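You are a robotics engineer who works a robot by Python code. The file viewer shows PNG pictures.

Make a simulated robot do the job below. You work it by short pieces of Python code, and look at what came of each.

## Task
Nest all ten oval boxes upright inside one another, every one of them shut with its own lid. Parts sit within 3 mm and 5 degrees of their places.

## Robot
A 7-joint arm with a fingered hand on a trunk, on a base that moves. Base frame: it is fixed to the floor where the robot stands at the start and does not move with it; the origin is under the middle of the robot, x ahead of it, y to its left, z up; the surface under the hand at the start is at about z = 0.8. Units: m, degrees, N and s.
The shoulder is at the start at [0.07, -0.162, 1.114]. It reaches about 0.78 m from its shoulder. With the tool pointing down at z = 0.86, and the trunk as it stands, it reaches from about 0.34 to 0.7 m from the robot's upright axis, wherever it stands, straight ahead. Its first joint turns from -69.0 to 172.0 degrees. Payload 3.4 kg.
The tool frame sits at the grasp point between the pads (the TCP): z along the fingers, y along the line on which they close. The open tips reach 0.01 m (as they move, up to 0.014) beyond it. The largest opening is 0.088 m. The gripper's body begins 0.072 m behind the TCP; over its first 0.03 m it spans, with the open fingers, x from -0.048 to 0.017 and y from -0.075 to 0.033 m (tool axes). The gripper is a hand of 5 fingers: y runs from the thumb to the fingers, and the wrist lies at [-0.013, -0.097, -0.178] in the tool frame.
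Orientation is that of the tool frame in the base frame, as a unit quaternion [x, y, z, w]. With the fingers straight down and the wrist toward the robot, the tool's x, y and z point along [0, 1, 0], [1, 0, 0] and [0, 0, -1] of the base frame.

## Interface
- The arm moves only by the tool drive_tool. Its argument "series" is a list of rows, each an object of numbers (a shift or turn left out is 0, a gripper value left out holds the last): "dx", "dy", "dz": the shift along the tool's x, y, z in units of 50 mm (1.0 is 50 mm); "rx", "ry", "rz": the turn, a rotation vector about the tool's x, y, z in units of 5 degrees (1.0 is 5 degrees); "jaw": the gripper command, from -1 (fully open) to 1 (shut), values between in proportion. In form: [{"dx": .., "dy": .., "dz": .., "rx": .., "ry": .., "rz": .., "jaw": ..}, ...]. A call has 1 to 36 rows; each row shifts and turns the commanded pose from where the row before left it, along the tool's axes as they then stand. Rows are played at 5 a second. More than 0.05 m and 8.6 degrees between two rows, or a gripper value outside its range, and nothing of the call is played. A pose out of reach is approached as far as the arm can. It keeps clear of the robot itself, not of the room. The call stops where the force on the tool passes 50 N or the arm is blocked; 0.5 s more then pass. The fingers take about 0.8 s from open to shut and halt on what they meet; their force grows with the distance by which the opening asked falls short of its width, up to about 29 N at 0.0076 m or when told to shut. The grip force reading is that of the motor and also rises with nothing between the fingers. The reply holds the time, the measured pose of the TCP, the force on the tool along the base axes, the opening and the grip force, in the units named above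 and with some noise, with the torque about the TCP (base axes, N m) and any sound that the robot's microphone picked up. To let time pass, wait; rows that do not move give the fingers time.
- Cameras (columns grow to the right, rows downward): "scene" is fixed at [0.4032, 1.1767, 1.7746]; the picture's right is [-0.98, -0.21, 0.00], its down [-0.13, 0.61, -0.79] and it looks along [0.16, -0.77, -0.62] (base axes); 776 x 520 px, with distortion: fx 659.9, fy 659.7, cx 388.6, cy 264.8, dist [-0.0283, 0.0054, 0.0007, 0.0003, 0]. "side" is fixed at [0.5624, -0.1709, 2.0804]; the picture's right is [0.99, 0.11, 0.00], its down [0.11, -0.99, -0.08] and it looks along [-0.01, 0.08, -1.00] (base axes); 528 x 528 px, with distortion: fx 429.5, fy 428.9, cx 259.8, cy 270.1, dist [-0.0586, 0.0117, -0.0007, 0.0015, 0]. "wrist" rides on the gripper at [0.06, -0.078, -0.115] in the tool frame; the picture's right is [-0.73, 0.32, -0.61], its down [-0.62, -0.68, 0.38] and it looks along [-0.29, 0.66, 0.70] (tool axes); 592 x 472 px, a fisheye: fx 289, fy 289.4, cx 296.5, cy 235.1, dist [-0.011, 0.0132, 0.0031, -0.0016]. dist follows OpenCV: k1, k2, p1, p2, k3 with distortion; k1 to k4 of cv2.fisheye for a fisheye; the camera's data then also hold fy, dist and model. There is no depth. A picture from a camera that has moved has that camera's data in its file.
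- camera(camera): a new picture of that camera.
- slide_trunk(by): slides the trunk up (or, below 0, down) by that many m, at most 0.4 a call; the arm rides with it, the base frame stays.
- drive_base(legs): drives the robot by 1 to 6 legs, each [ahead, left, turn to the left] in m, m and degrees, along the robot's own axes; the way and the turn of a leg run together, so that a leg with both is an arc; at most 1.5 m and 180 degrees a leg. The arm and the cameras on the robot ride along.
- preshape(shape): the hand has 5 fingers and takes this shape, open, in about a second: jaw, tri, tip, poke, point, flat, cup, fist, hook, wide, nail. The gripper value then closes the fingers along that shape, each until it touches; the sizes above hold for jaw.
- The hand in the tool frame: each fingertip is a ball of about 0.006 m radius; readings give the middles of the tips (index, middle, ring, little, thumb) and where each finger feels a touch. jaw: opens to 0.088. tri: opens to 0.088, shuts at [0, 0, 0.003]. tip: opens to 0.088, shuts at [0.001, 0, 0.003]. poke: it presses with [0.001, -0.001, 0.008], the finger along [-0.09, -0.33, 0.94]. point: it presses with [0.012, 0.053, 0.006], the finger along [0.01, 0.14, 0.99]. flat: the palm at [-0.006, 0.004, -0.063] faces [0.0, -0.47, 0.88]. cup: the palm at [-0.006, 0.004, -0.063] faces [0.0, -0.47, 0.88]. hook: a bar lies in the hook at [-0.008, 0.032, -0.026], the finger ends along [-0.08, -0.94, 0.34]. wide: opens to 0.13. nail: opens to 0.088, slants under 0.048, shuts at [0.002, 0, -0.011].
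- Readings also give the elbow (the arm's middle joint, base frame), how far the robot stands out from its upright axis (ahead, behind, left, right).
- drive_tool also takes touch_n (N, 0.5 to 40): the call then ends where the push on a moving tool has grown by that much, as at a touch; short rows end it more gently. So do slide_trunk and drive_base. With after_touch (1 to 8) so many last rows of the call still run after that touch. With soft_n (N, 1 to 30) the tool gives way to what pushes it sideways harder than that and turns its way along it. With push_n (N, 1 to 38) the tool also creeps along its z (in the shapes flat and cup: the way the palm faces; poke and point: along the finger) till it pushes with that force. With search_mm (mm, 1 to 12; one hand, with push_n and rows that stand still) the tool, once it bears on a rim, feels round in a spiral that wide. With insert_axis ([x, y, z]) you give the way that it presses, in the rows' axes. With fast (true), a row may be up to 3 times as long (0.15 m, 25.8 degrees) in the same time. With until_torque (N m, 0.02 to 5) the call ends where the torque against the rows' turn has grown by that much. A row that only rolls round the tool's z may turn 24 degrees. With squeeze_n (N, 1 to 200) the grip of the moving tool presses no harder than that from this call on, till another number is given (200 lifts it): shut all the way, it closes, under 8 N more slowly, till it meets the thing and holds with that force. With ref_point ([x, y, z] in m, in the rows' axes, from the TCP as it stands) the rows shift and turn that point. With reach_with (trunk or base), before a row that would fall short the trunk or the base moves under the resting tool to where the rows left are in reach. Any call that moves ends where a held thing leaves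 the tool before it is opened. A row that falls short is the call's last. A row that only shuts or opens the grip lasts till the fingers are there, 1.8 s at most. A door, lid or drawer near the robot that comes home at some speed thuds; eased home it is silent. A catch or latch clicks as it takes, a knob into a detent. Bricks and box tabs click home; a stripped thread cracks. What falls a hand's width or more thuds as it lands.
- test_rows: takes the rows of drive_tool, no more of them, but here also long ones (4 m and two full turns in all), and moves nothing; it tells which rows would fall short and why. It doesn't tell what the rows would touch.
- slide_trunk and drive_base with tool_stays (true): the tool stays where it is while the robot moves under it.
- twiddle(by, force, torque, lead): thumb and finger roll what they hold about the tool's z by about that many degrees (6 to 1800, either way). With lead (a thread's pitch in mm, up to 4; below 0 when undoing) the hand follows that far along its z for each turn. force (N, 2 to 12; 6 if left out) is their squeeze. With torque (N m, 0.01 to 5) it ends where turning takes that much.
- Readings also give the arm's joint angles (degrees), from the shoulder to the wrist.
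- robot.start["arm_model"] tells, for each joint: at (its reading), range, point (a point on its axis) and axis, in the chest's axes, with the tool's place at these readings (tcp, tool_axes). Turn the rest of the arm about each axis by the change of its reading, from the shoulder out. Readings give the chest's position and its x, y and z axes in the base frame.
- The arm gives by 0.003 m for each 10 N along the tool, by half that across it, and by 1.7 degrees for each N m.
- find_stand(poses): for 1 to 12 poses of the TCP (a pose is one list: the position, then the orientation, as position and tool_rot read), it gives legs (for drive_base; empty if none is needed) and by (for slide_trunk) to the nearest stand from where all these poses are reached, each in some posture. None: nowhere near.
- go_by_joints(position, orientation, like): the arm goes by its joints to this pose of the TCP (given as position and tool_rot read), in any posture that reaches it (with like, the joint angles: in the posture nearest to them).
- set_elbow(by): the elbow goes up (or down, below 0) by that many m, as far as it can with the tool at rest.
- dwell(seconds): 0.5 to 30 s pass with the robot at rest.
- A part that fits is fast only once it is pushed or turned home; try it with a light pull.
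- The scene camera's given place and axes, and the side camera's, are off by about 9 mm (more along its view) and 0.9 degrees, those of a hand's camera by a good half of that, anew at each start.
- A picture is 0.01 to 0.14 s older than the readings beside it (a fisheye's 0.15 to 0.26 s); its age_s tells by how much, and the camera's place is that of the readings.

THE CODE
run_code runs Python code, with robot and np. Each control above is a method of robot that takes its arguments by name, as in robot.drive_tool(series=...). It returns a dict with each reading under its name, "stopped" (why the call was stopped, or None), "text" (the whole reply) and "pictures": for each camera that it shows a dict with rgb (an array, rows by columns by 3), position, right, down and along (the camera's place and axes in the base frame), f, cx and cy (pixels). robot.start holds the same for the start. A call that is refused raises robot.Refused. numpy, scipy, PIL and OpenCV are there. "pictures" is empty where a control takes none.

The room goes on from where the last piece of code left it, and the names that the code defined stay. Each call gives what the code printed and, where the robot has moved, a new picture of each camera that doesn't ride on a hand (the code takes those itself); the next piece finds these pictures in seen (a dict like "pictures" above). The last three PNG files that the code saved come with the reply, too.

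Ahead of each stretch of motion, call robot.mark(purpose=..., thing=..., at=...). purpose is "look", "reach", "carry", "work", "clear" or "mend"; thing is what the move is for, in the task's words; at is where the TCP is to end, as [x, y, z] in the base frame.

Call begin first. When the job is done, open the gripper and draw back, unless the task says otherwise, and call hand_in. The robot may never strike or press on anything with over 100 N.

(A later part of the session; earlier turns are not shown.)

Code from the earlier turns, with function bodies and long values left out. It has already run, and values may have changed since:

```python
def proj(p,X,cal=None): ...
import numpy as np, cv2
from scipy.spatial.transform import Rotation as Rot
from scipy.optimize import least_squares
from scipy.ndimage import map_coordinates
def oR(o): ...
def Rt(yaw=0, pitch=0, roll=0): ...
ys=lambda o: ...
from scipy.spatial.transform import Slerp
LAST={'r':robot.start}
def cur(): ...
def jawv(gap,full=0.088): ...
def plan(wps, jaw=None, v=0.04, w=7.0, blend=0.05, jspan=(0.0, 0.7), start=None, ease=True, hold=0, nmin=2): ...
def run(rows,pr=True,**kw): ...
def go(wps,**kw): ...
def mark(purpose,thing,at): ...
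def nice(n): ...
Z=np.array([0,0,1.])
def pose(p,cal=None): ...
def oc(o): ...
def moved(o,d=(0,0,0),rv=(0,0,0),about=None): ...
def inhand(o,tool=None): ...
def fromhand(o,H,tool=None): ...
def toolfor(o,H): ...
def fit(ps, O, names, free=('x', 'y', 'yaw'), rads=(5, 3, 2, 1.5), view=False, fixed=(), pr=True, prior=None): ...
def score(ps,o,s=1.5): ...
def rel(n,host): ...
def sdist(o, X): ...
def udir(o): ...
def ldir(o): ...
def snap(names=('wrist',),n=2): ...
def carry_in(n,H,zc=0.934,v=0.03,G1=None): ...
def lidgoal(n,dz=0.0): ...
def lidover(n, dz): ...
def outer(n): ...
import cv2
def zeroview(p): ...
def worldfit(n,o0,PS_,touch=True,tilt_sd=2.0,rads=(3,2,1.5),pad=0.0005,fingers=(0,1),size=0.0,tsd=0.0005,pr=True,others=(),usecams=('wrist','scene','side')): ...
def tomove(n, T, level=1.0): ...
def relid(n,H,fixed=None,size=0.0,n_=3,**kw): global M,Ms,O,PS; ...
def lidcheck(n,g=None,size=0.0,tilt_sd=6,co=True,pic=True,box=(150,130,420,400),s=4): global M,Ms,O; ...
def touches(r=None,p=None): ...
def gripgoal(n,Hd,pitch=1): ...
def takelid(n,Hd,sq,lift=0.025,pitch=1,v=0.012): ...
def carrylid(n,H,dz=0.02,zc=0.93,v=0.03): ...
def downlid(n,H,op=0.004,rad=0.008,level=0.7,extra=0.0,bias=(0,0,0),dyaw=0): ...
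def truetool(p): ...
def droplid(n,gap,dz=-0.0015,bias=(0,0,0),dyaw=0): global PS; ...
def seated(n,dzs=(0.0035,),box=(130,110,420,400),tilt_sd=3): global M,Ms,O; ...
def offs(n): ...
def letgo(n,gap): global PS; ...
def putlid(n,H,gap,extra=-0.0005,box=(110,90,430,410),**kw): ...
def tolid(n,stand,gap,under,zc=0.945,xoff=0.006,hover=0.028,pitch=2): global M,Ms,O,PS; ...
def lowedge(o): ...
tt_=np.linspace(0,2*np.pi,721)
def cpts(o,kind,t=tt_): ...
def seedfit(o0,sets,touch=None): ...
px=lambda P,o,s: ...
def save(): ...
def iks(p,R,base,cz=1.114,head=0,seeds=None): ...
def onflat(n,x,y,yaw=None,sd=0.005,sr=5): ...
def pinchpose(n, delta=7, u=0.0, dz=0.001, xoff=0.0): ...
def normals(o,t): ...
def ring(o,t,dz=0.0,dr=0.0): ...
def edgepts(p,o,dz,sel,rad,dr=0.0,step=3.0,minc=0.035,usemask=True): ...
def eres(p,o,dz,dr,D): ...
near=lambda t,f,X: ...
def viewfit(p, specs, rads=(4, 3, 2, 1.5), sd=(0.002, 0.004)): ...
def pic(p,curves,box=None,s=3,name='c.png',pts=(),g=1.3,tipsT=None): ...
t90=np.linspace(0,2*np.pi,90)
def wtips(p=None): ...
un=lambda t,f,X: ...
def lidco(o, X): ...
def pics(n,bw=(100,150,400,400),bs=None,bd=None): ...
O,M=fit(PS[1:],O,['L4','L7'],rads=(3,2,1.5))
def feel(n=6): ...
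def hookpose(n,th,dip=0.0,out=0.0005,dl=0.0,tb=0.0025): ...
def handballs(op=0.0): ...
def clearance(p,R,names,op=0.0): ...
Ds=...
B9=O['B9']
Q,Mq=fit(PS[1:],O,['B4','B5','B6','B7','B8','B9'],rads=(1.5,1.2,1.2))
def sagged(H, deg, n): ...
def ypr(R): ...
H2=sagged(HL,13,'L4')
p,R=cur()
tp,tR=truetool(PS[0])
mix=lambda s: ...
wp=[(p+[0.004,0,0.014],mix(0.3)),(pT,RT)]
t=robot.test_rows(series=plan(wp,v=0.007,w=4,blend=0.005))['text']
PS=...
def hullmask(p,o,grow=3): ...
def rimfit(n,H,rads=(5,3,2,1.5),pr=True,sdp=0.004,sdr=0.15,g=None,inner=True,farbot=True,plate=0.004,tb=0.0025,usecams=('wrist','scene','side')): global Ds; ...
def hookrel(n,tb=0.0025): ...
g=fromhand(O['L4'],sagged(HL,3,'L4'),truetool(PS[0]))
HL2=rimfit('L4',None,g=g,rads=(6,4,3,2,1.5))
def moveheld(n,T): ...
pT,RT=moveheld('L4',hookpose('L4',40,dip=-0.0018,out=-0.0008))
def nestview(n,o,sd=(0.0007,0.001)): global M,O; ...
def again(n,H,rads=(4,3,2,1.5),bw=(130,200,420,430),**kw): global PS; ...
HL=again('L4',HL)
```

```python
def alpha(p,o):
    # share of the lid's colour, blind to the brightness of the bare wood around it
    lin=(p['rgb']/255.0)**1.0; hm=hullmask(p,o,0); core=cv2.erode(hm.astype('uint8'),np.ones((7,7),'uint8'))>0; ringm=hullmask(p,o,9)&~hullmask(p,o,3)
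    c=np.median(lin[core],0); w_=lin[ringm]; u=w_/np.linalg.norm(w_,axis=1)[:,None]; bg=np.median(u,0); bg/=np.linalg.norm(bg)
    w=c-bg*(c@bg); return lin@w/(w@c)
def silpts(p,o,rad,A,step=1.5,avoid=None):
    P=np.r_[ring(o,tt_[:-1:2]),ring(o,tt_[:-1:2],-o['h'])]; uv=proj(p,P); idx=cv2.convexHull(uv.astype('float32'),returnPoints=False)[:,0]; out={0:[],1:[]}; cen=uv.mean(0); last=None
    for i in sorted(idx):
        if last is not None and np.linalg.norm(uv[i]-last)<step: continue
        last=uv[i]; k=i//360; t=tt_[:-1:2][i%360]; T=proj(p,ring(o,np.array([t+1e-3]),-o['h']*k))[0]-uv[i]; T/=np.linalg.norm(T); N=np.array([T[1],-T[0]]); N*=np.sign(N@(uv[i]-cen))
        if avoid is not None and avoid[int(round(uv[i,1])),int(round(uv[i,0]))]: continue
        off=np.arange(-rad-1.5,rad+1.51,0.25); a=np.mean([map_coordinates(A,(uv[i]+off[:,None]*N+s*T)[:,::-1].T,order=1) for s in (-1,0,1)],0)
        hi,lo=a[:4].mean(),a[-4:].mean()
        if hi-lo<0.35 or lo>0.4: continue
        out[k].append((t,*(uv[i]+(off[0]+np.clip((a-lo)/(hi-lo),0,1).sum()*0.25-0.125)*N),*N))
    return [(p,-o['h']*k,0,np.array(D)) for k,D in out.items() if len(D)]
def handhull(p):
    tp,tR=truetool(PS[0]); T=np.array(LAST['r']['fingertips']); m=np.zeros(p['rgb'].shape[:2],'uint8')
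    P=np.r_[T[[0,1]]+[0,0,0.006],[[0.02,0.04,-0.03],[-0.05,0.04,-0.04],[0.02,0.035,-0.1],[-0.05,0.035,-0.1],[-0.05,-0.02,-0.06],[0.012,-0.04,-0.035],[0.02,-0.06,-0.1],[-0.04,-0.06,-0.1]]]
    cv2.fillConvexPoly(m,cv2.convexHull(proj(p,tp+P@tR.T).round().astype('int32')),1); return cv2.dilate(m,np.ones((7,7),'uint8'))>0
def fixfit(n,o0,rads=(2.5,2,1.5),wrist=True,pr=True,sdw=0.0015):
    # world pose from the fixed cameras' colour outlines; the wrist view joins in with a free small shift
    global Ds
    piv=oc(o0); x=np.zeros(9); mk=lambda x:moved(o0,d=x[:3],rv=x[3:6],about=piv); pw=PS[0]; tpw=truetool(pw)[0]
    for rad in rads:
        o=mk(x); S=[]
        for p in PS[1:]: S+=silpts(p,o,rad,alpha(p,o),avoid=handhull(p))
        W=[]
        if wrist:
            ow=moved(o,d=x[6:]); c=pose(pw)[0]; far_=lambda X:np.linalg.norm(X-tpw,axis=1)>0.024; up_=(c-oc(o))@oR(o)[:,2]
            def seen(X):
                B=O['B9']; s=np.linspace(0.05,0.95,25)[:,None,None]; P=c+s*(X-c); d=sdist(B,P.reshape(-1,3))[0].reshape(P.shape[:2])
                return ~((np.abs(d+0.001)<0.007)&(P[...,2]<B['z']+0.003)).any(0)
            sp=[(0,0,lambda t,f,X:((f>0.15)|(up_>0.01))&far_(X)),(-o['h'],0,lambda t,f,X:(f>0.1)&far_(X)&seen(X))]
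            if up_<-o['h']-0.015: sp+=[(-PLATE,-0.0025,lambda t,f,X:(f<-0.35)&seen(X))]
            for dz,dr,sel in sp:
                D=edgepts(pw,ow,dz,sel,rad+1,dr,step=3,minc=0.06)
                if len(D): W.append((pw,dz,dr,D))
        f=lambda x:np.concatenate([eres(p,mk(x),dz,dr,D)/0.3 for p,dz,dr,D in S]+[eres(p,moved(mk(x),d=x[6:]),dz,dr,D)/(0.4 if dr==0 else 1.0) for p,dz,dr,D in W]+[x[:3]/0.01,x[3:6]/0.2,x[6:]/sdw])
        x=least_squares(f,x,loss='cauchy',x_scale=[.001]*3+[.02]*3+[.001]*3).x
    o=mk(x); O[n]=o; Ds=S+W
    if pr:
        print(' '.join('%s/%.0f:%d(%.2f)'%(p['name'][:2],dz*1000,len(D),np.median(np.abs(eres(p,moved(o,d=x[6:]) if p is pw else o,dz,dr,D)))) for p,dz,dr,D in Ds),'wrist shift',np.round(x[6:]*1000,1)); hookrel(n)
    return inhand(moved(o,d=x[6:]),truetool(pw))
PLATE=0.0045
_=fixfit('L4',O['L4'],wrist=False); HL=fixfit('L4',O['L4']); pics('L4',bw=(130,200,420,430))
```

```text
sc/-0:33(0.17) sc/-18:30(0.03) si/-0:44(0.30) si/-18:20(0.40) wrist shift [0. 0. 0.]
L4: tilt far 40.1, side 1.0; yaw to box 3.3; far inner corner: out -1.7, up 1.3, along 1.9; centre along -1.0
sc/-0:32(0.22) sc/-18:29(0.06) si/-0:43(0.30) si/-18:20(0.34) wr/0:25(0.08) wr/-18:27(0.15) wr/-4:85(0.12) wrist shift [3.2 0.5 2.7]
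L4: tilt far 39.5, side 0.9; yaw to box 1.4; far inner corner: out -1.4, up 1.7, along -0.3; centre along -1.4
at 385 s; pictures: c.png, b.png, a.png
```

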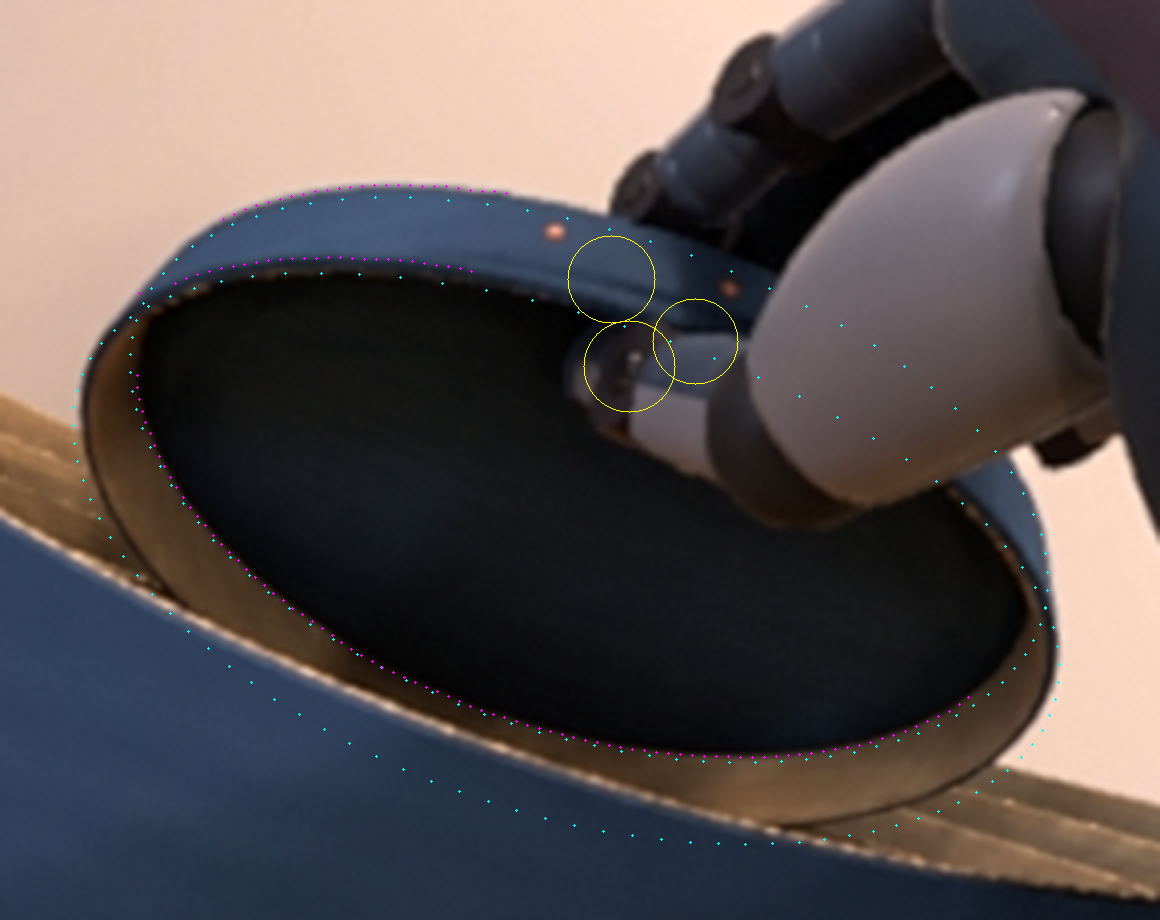

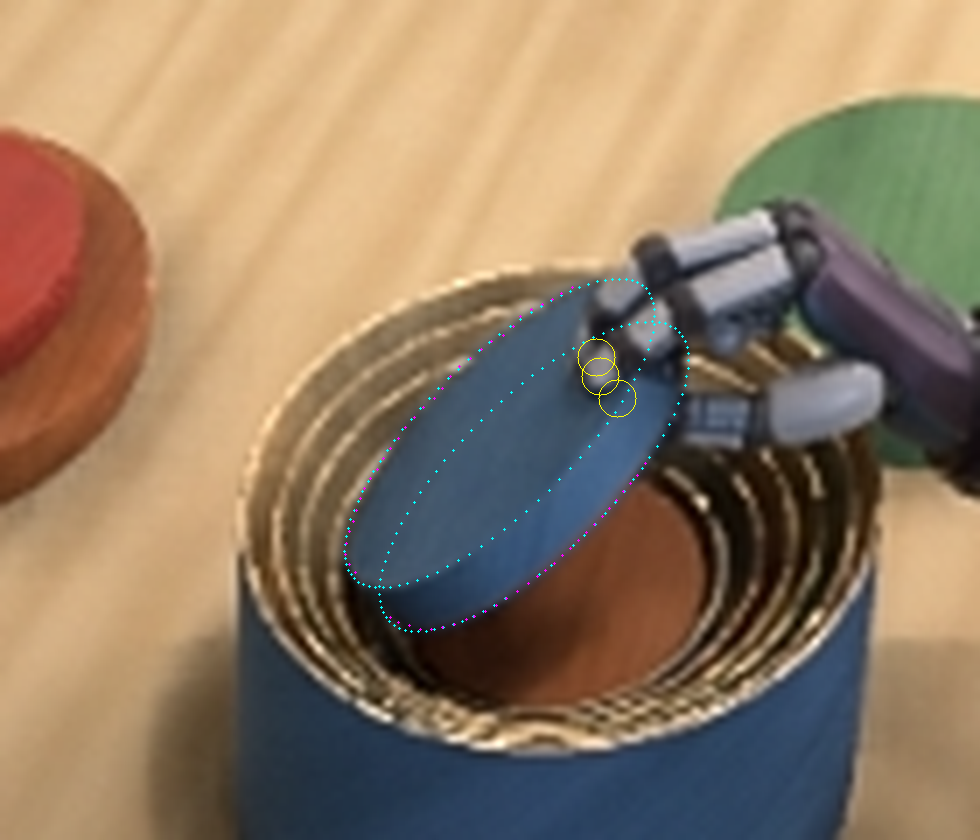

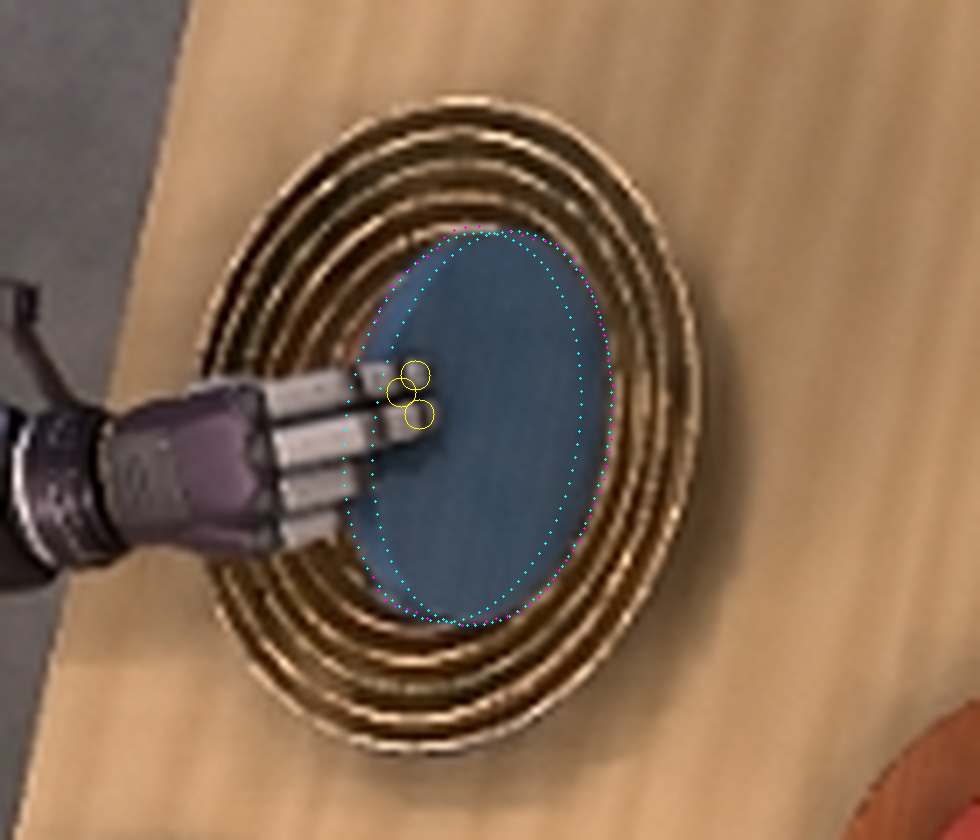

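```python
def nearcorner(o,b,al=0.0):
    Rm=oR(o); s=np.sign(Rm[:,1]@udir(b)); return oc(o)+Rm@np.array([0,-s*o['b'],-o['h']])+ldir(b)*al
def proppose(n,th,pitch,gap,s=0.016,out=0.001,dip=0.0,al=0.0):
    b=O['B'+n[1]]; c=nearcorner(hookpose(n,th,dip=dip,out=out),b,al); R=Rt(ys(b),pitch); ty=-(gap/2+0.0065)
    return c-R@np.array([0,ty-s*0.36+0.0068,0.002-s]),R
for th,pt in [(30,58),(24,50),(20,45),(15,45),(12,42)]:
    pT,RT=proppose('L4',th,pt,0.036); print(th,pt,np.round(pT,4),clearance(pT,RT,outer('L4'),op=0.018))
mark('carry',nice('L4'),proppose('L4',20,45,0.036)[0])
r=run([{'dx':0.},{'dx':0.}],squeeze_n=3,pr=False)
r=run([{'jaw':jawv(0.036)},{'dx':0.},{'dx':0.}]); feel(1)
PS=snap(('wrist','scene','side'),3)
g=hookpose('L4',33,dip=-0.0015,out=-0.001); fixfit('L4',g,rads=(3,2.5,2,1.5),wrist=False); pics('L4',bw=(130,200,420,430))
p,R=cur(); print('near corner in hand',np.round((nearcorner(O['L4'],O['B4'])-p)@R*1000,1))
```

```text
30 58 [ 0.5088 -0.0101  0.9506] (0.0315, 'B9', [-0.008, -0.046, -0.091])
24 50 [ 0.505  -0.0097  0.9365] (0.0236, 'B8', [0.0, -0.032, -0.034])
20 45 [ 0.5027 -0.0094  0.9269] (0.0178, 'B7', [0.0, -0.031, -0.026])
15 45 [ 0.4997 -0.0091  0.9175] (0.0082, 'B7', [0.0, -0.031, -0.03])
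12 42 [ 0.4987 -0.009   0.9103] (0.0035, 'B7', [0.0, -0.031, -0.03])
t 387.5 pos [0.5146, -0.011, 0.9592] yaw -16.9 pitch 70.5 roll 35.7 F [-0.9, -0.1, 0.2] T [0.0, -0.02, 0.01] gap 0.0383 ff 0.1 
   q [45.4, 10.3, -47.0, 67.0, -88.3, -27.5, 132.3] chest [-0.1968, -0.0182, 1.1161] ['mean force: [-0.08, -0.11, -0.1]', "joints allow a turn about the tool's z of: [70.0, -150.0]"]
0 no touch [ 7.4 24.2  2.9]
1 no touch [-6.8 24.2  4. ]
4 no touch [ -0.7 -26.4   1.6]
sc/-0:27(0.09) sc/-18:33(0.04) si/-0:43(0.21) si/-18:20(0.36) wrist shift [0. 0. 0.]
L4: tilt far 33.2, side 2.5; yaw to box 6.3; far inner corner: out -1.9, up -1.4, along 6.3; centre along 0.9
near corner in hand [  4.1 -25.3 -22.3]
at 388 s; pictures: scene, side, c.png, b.png, a.png
```

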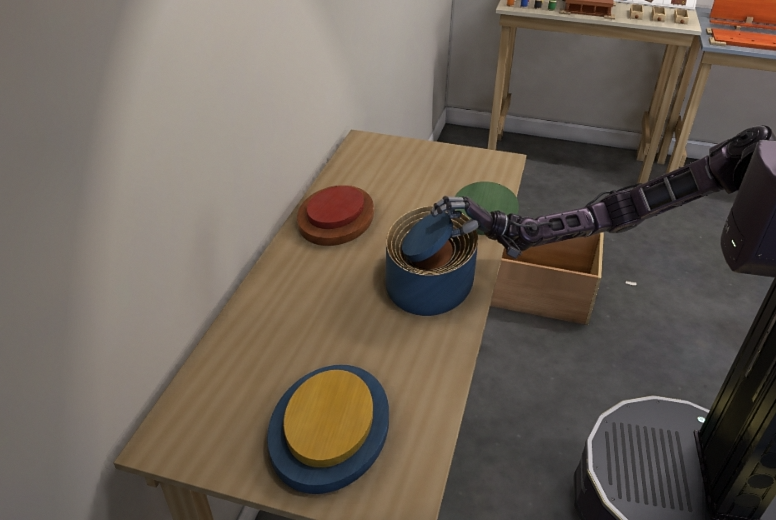

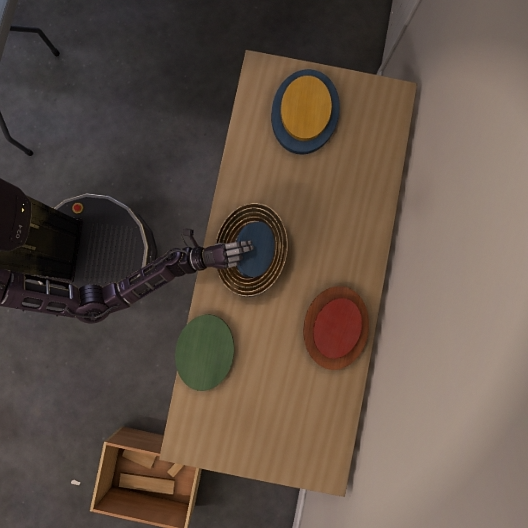

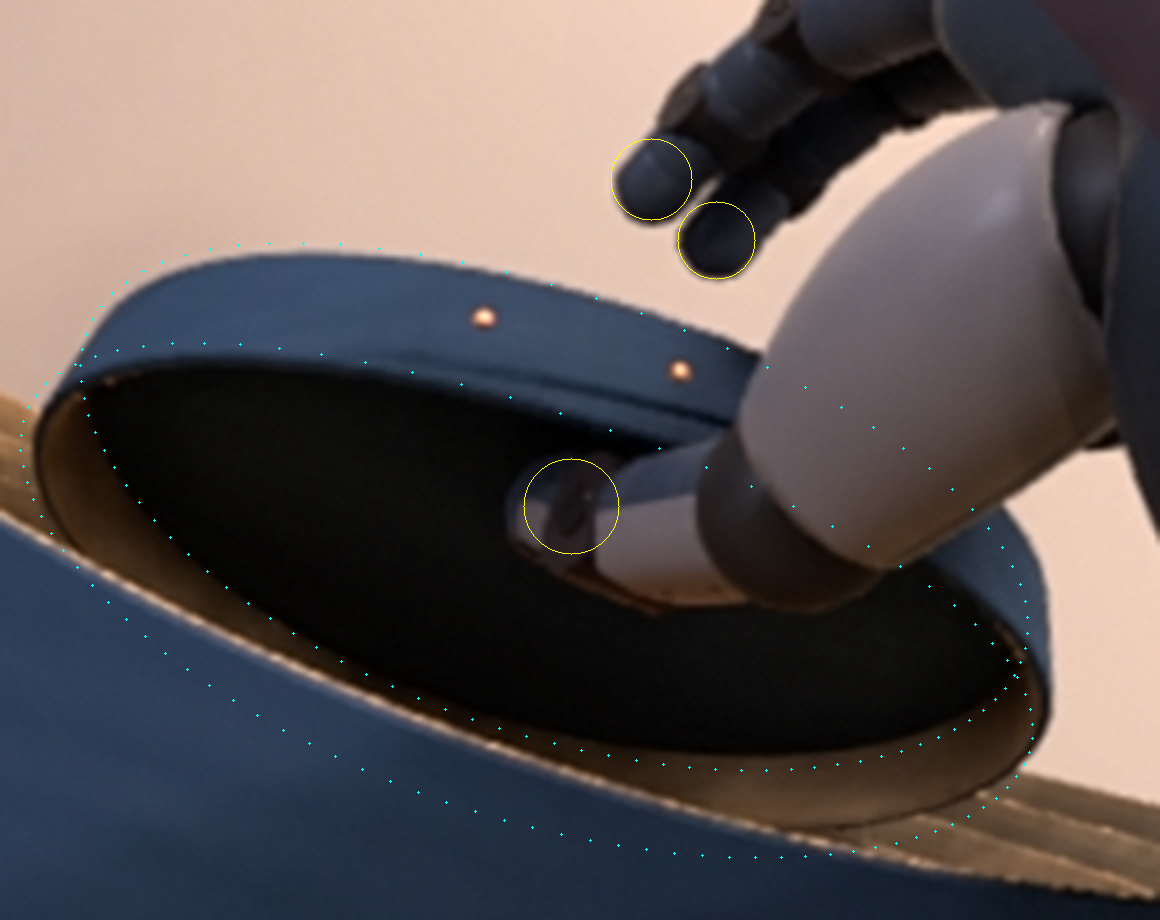

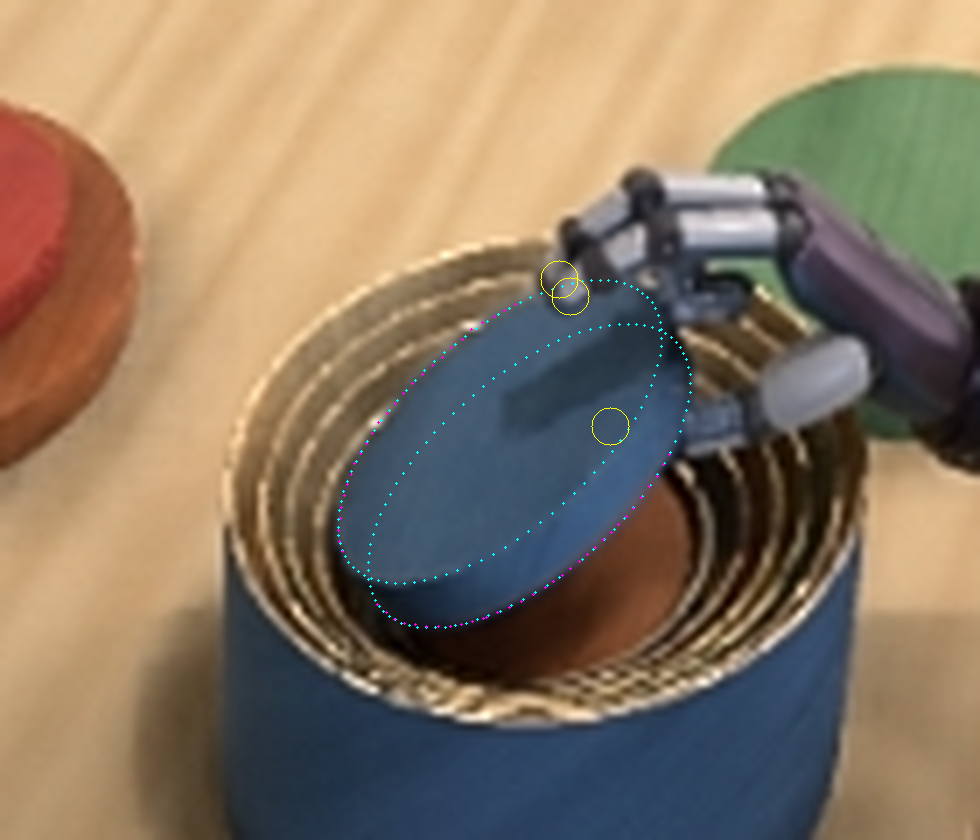

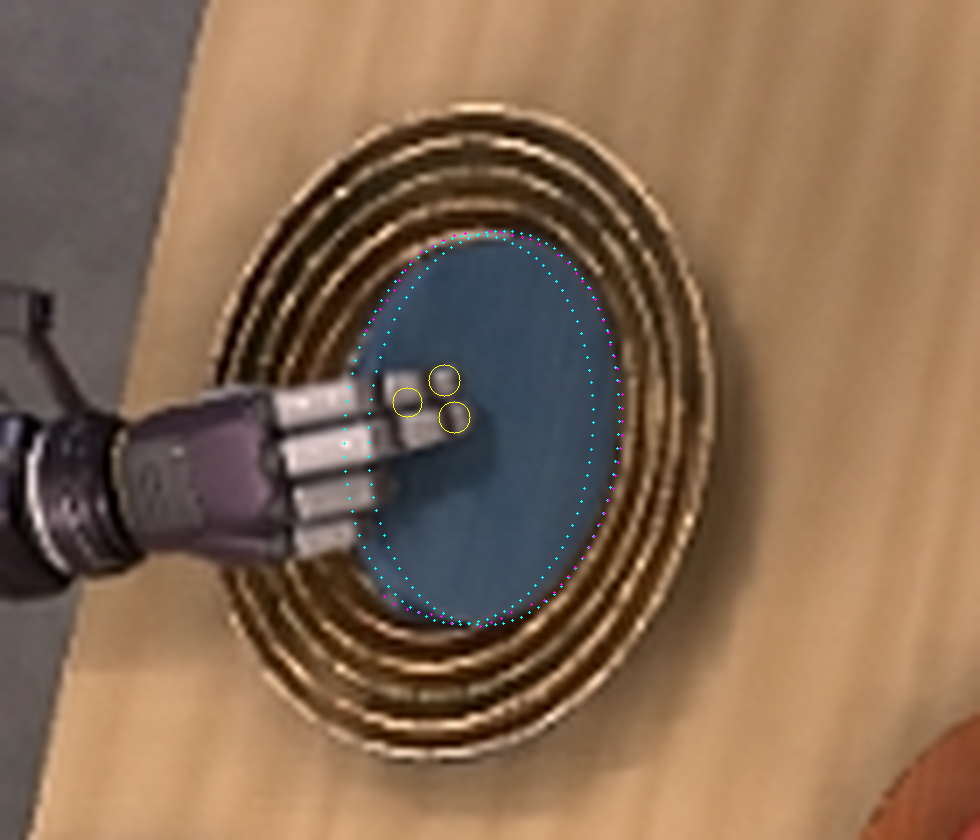

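```python
fixfit('L4',O['L4'],rads=(3,2,1.5),wrist=True,sdw=0.003)
p,R=cur(); S0=(nearcorner(O['L4'],O['B4'])-p)@R; print('near corner in hand',np.round(S0*1000,1))
def proppose(n,th,pitch,S,out=0.0,dip=0.0,al=0.0):
    b=O['B'+n[1]]; c=nearcorner(hookpose(n,th,dip=dip,out=out),b,al); R=Rt(ys(b),pitch); return c-R@np.array(S),R
A=proppose('L4',26,57,(0,-0.0255,-0.020),out=-0.0005,dip=-0.001); B_=proppose('L4',17,45,(0,-0.0245,-0.014),out=0.0012,dip=0.002)
mid=Slerp([0,1],Rot.from_matrix([R,A[1]]))(0.5).as_matrix(); cm=nearcorner(hookpose('L4',29.5,dip=-0.001,out=-0.001),O['B4'],0.0); Mi=(cm-mid@np.array([0.002,-0.0255,-0.021]),mid)
for q_ in (Mi,A,B_): print(np.round(q_[0],4),clearance(*q_,outer('L4'),op=0.0))
t=robot.test_rows(series=plan([Mi,A,B_],v=0.006,w=4,blend=0.003))['text']; print(t[:120])
if t.startswith('every row'):
    r=go([Mi,A,B_],v=0.006,w=4,blend=0.003,hold=3); feel(1)
    PS=snap(('wrist','scene','side'),3); nestview('L4',hookpose('L4',17))
    fixfit('L4',hookpose('L4',17,dip=0.001,out=0.0),rads=(3,2.5,2,1.5),wrist=False); fixfit('L4',O['L4'],sdw=0.003); pics('L4',bw=(100,180,420,450))
    p,R=cur(); print('near corner in hand',np.round((nearcorner(O['L4'],O['B4'])-p)@R*1000,1))
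```

```text
sc/-0:27(0.14) sc/-18:34(0.13) si/-0:42(0.22) si/-18:20(0.36) wr/0:34(0.10) wr/-18:34(0.13) wr/-4:61(0.13) wrist shift [3.9 1.2 1.7]
L4: tilt far 31.4, side 2.8; yaw to box -0.7; far inner corner: out -1.4, up 0.7, along -1.9; centre along -0.5
near corner in hand [  9.9 -27.4 -21.3]
[ 0.5123 -0.0081  0.9521] (0.0184, 'B9', [-0.01, -0.05, -0.095])
[ 0.51   -0.0103  0.9426] (0.0253, 'B9', [-0.008, -0.046, -0.091])
[ 0.5018 -0.0093  0.92  ] (0.0103, 'B7', [0.0, -0.032, -0.03])
every row is in reach
fingertips at the last pose, as now bent (base frame): [[0.522, -0.004, 0.934], [0.521, -0.018, 0.
t 390.8 pos [0.5028, -0.0087, 0.9202] yaw -6.6 pitch 44.9 roll -0.0 F [-0.9, -0.6, 0.6] T [0.0, -0.02, 0.02] gap 0.0383 ff 0.0 
   q [45.2, -1.1, -39.7, 74.0, -36.1, -54.7, 58.7] chest [-0.1968, -0.0179, 1.116] ['mean force: [-0.02, -0.13, -0.24]', "joints allow a turn about the tool's z of: [40.0, -140.0]"]
0 no touch [ 7.4 24.2  2.9]
1 no touch [-6.8 24.2  4. ]
4 no touch [ -0.7 -26.4   1.6]
view [-0.1 -0.5 -0.9  2.   0.3 -0.5] [16, 19, 24, 30, 90, 4]
sc/-0:28(0.12) sc/-18:34(0.19) si/-0:48(0.10) si/-18:18(0.16) wrist shift [0. 0. 0.]
L4: tilt far 17.6, side 3.0; yaw to box 0.5; far inner corner: out -1.1, up -1.2, along 2.5; centre along 2.5
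sc/-0:31(0.17) sc/-18:26(0.13) si/-0:46(0.09) si/-18:17(0.18) wr/0:30(1.09) wr/-18:21(1.21) wrist shift [-5.  13.2  0.4]
L4: tilt far 18.8, side 4.5; yaw to box -0.7; far inner corner: out -1.4, up -2.4, along 1.1; centre along 2.5
near corner in hand [  3.1 -24.5 -17.5]
at 391 s; pictures: scene, side, c.png, b.png, a.png
```

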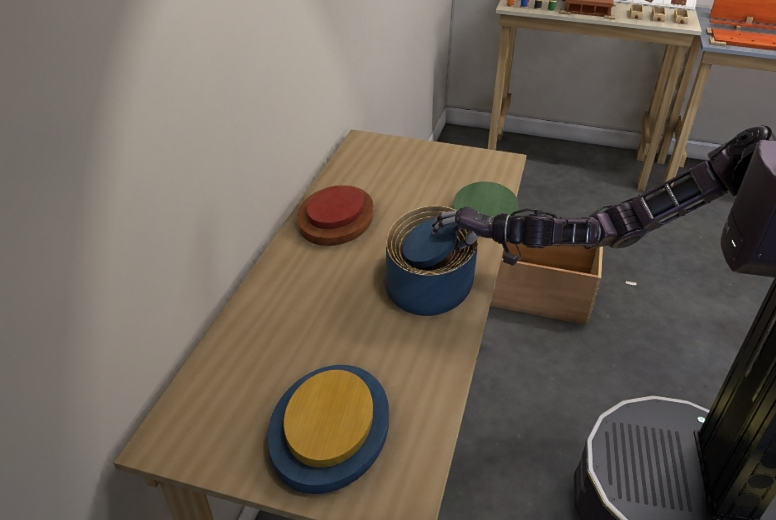

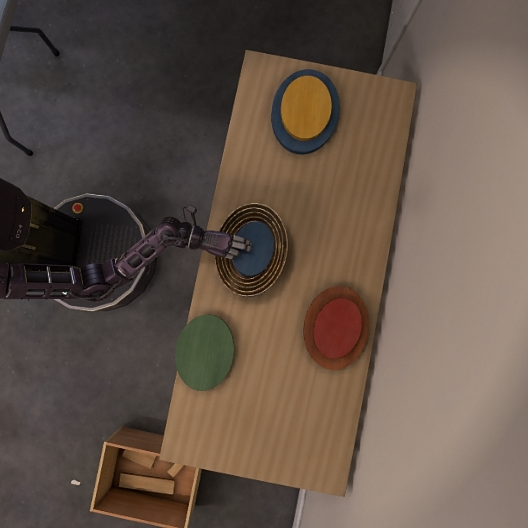

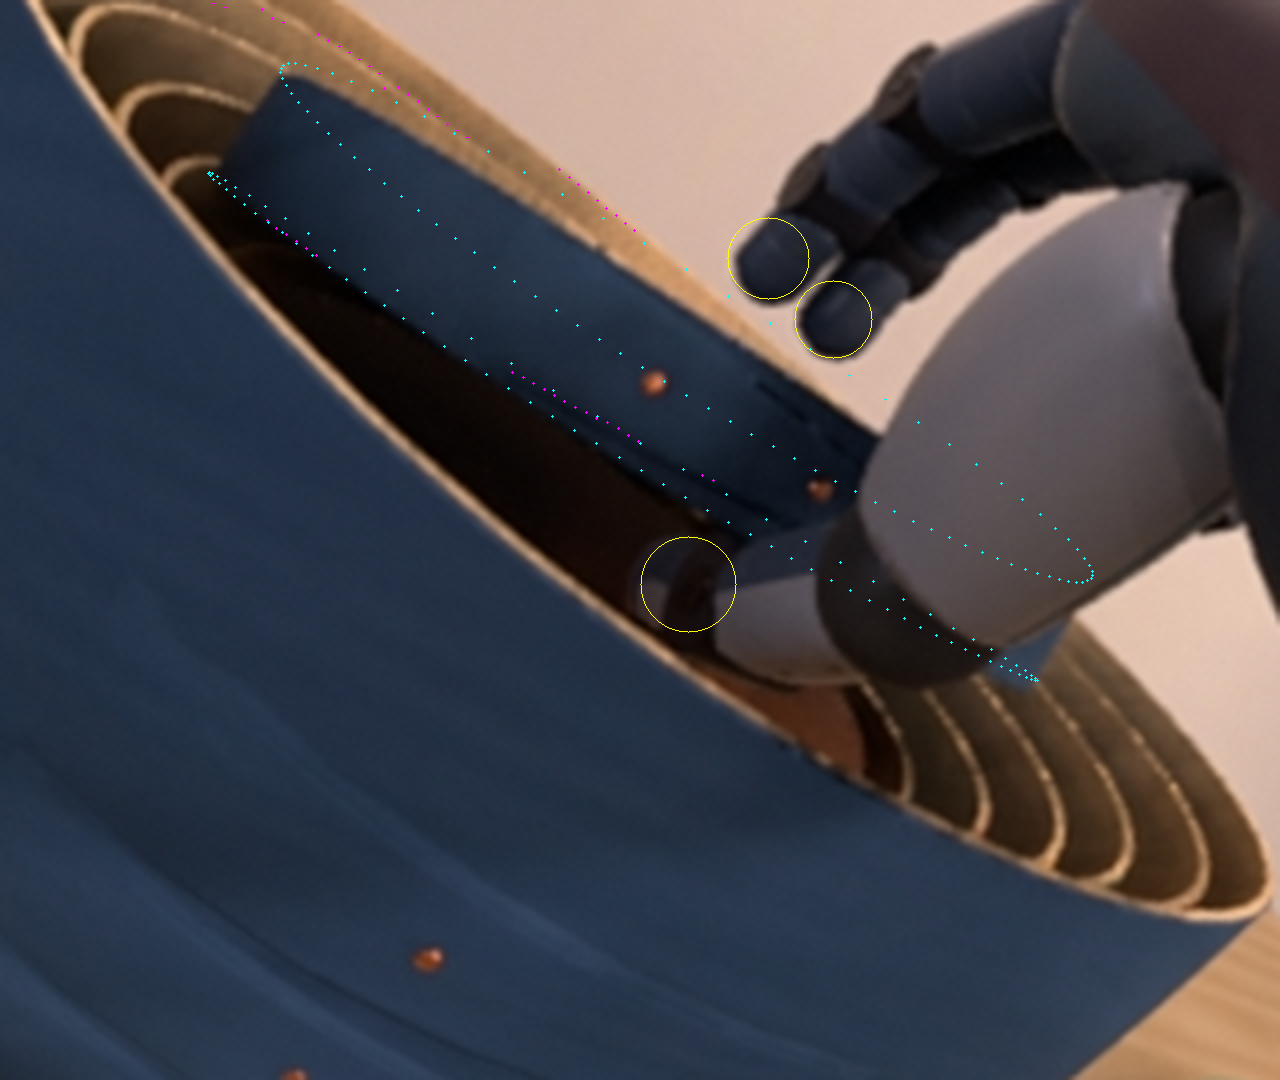

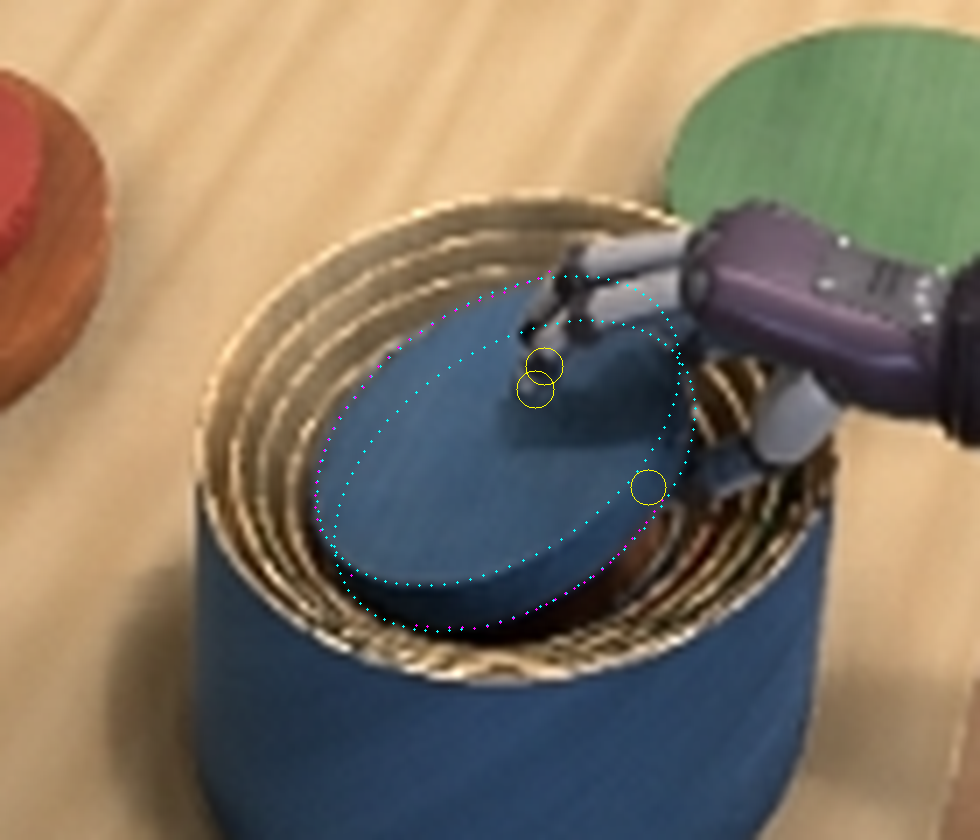

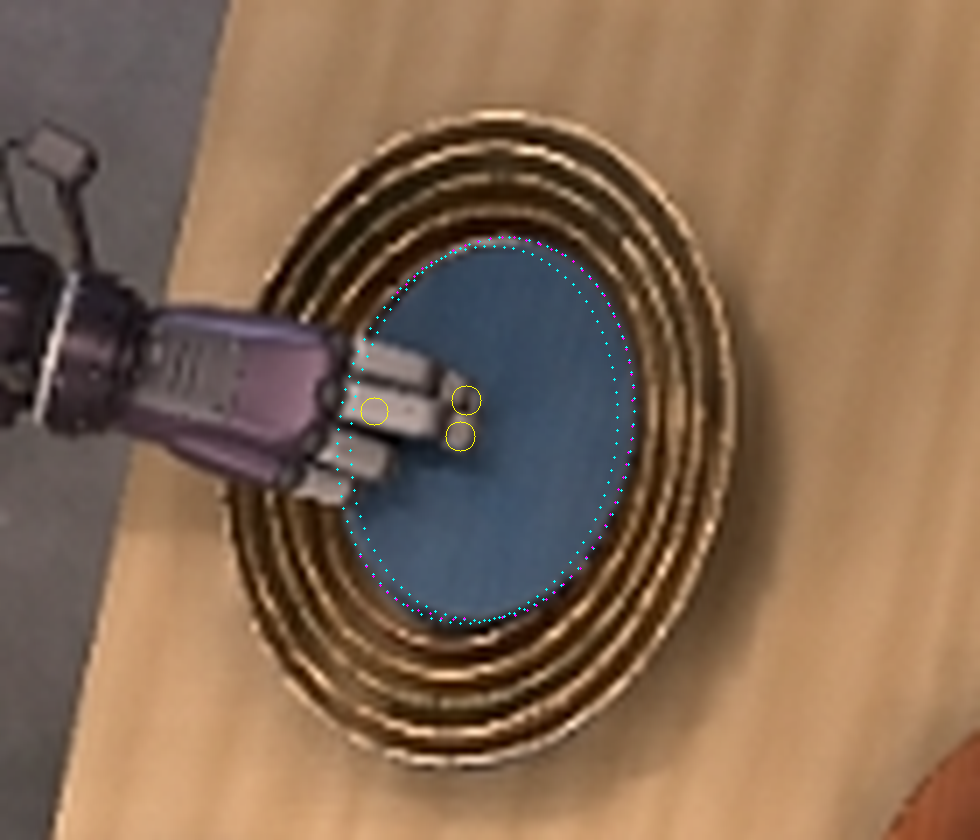

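```python
b=O['B4']; ud=udir(b); p,R=cur(); tt4=np.array(LAST['r']['fingertips'])[4]; T0=p+R@tt4; print(T0)
def thumbpose(X,pitch,b): R_=Rt(ys(b),pitch); return X-R_@tt4,R_
end=oc(b)-ud*(b['b']+0.004+0.0095)+ldir(b)*0.0; 
for pt in (45,40,35):
    for z in (0.901,0.904,0.907):
        print(pt,z,clearance(*thumbpose(np.r_[end[:2],z],pt,b),outer('L4')))
E=thumbpose(np.r_[end[:2],0.906],37,b); Mi=thumbpose(np.r_[(T0[:2]+end[:2])/2,0.9005],40,b); print(clearance(*Mi,outer('L4')))
mark('clear',nice('L4'),E[0])
r=go([Mi,E],v=0.004,w=2,blend=0.003,hold=4)
PS=snap(('wrist','scene','side'),3)
fixfit('L4',lidgoal('L4',0.004),rads=(3,2.5,2,1.5),wrist=False); rel('L4','B4'); pics('L4',bw=(100,180,420,450))
```

```text
[ 0.48525917 -0.00738215  0.90043658]
45 0.901 (-0.0029, 'B9', [0.0, -0.032, -0.03])
45 0.904 (-0.0003, 'B9', [0.0, -0.032, -0.03])
45 0.907 (0.0023, 'B9', [0.0, -0.032, -0.026])
40 0.901 (-0.0005, 'B7', [0.0, -0.03, -0.01])
40 0.904 (0.002, 'B7', [-0.0, -0.029, -0.008])
40 0.907 (0.0046, 'B7', [-0.0, -0.029, -0.006])
35 0.901 (0.0005, 'B6', [-0.001, -0.026, 0.002])
35 0.904 (0.0029, 'B7', [-0.0, -0.029, -0.008])
35 0.907 (0.0052, 'B7', [-0.0, -0.029, -0.006])
(0.0064, 'B7', [0.0, -0.031, -0.018])
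t 393.1 pos [0.4788, -0.0059, 0.9233] yaw -6.2 pitch 37.3 roll -0.4 F [0.3, 0.2, 0.4] T [-0.06, -0.02, 0.0] gap 0.0363 ff 0.1 
   q [45.0, -1.1, -38.2, 80.8, -26.5, -64.0, 49.3] chest [-0.1968, -0.0179, 1.1161] ['mean force: [0.09, 0.15, 0.02]', "joints allow a turn about the tool's z of: [40.0, -140.0]"]
sc/-0:27(0.19) sc/-18:41(0.10) si/-0:51(0.16) si/-18:17(0.25) wrist shift [0. 0. 0.]
L4: tilt far 3.1, side -2.7; yaw to box 1.3; far inner corner: out 0.7, up -2.7, along 1.8; centre along 0.5
L4 in B4: along long -0.4 mm, toward far side 0.1 mm, dz 18.7, yaw 1.3, tilt 3.0 2.8
at 393 s; pictures: scene, side, c.png, b.png, a.png
```

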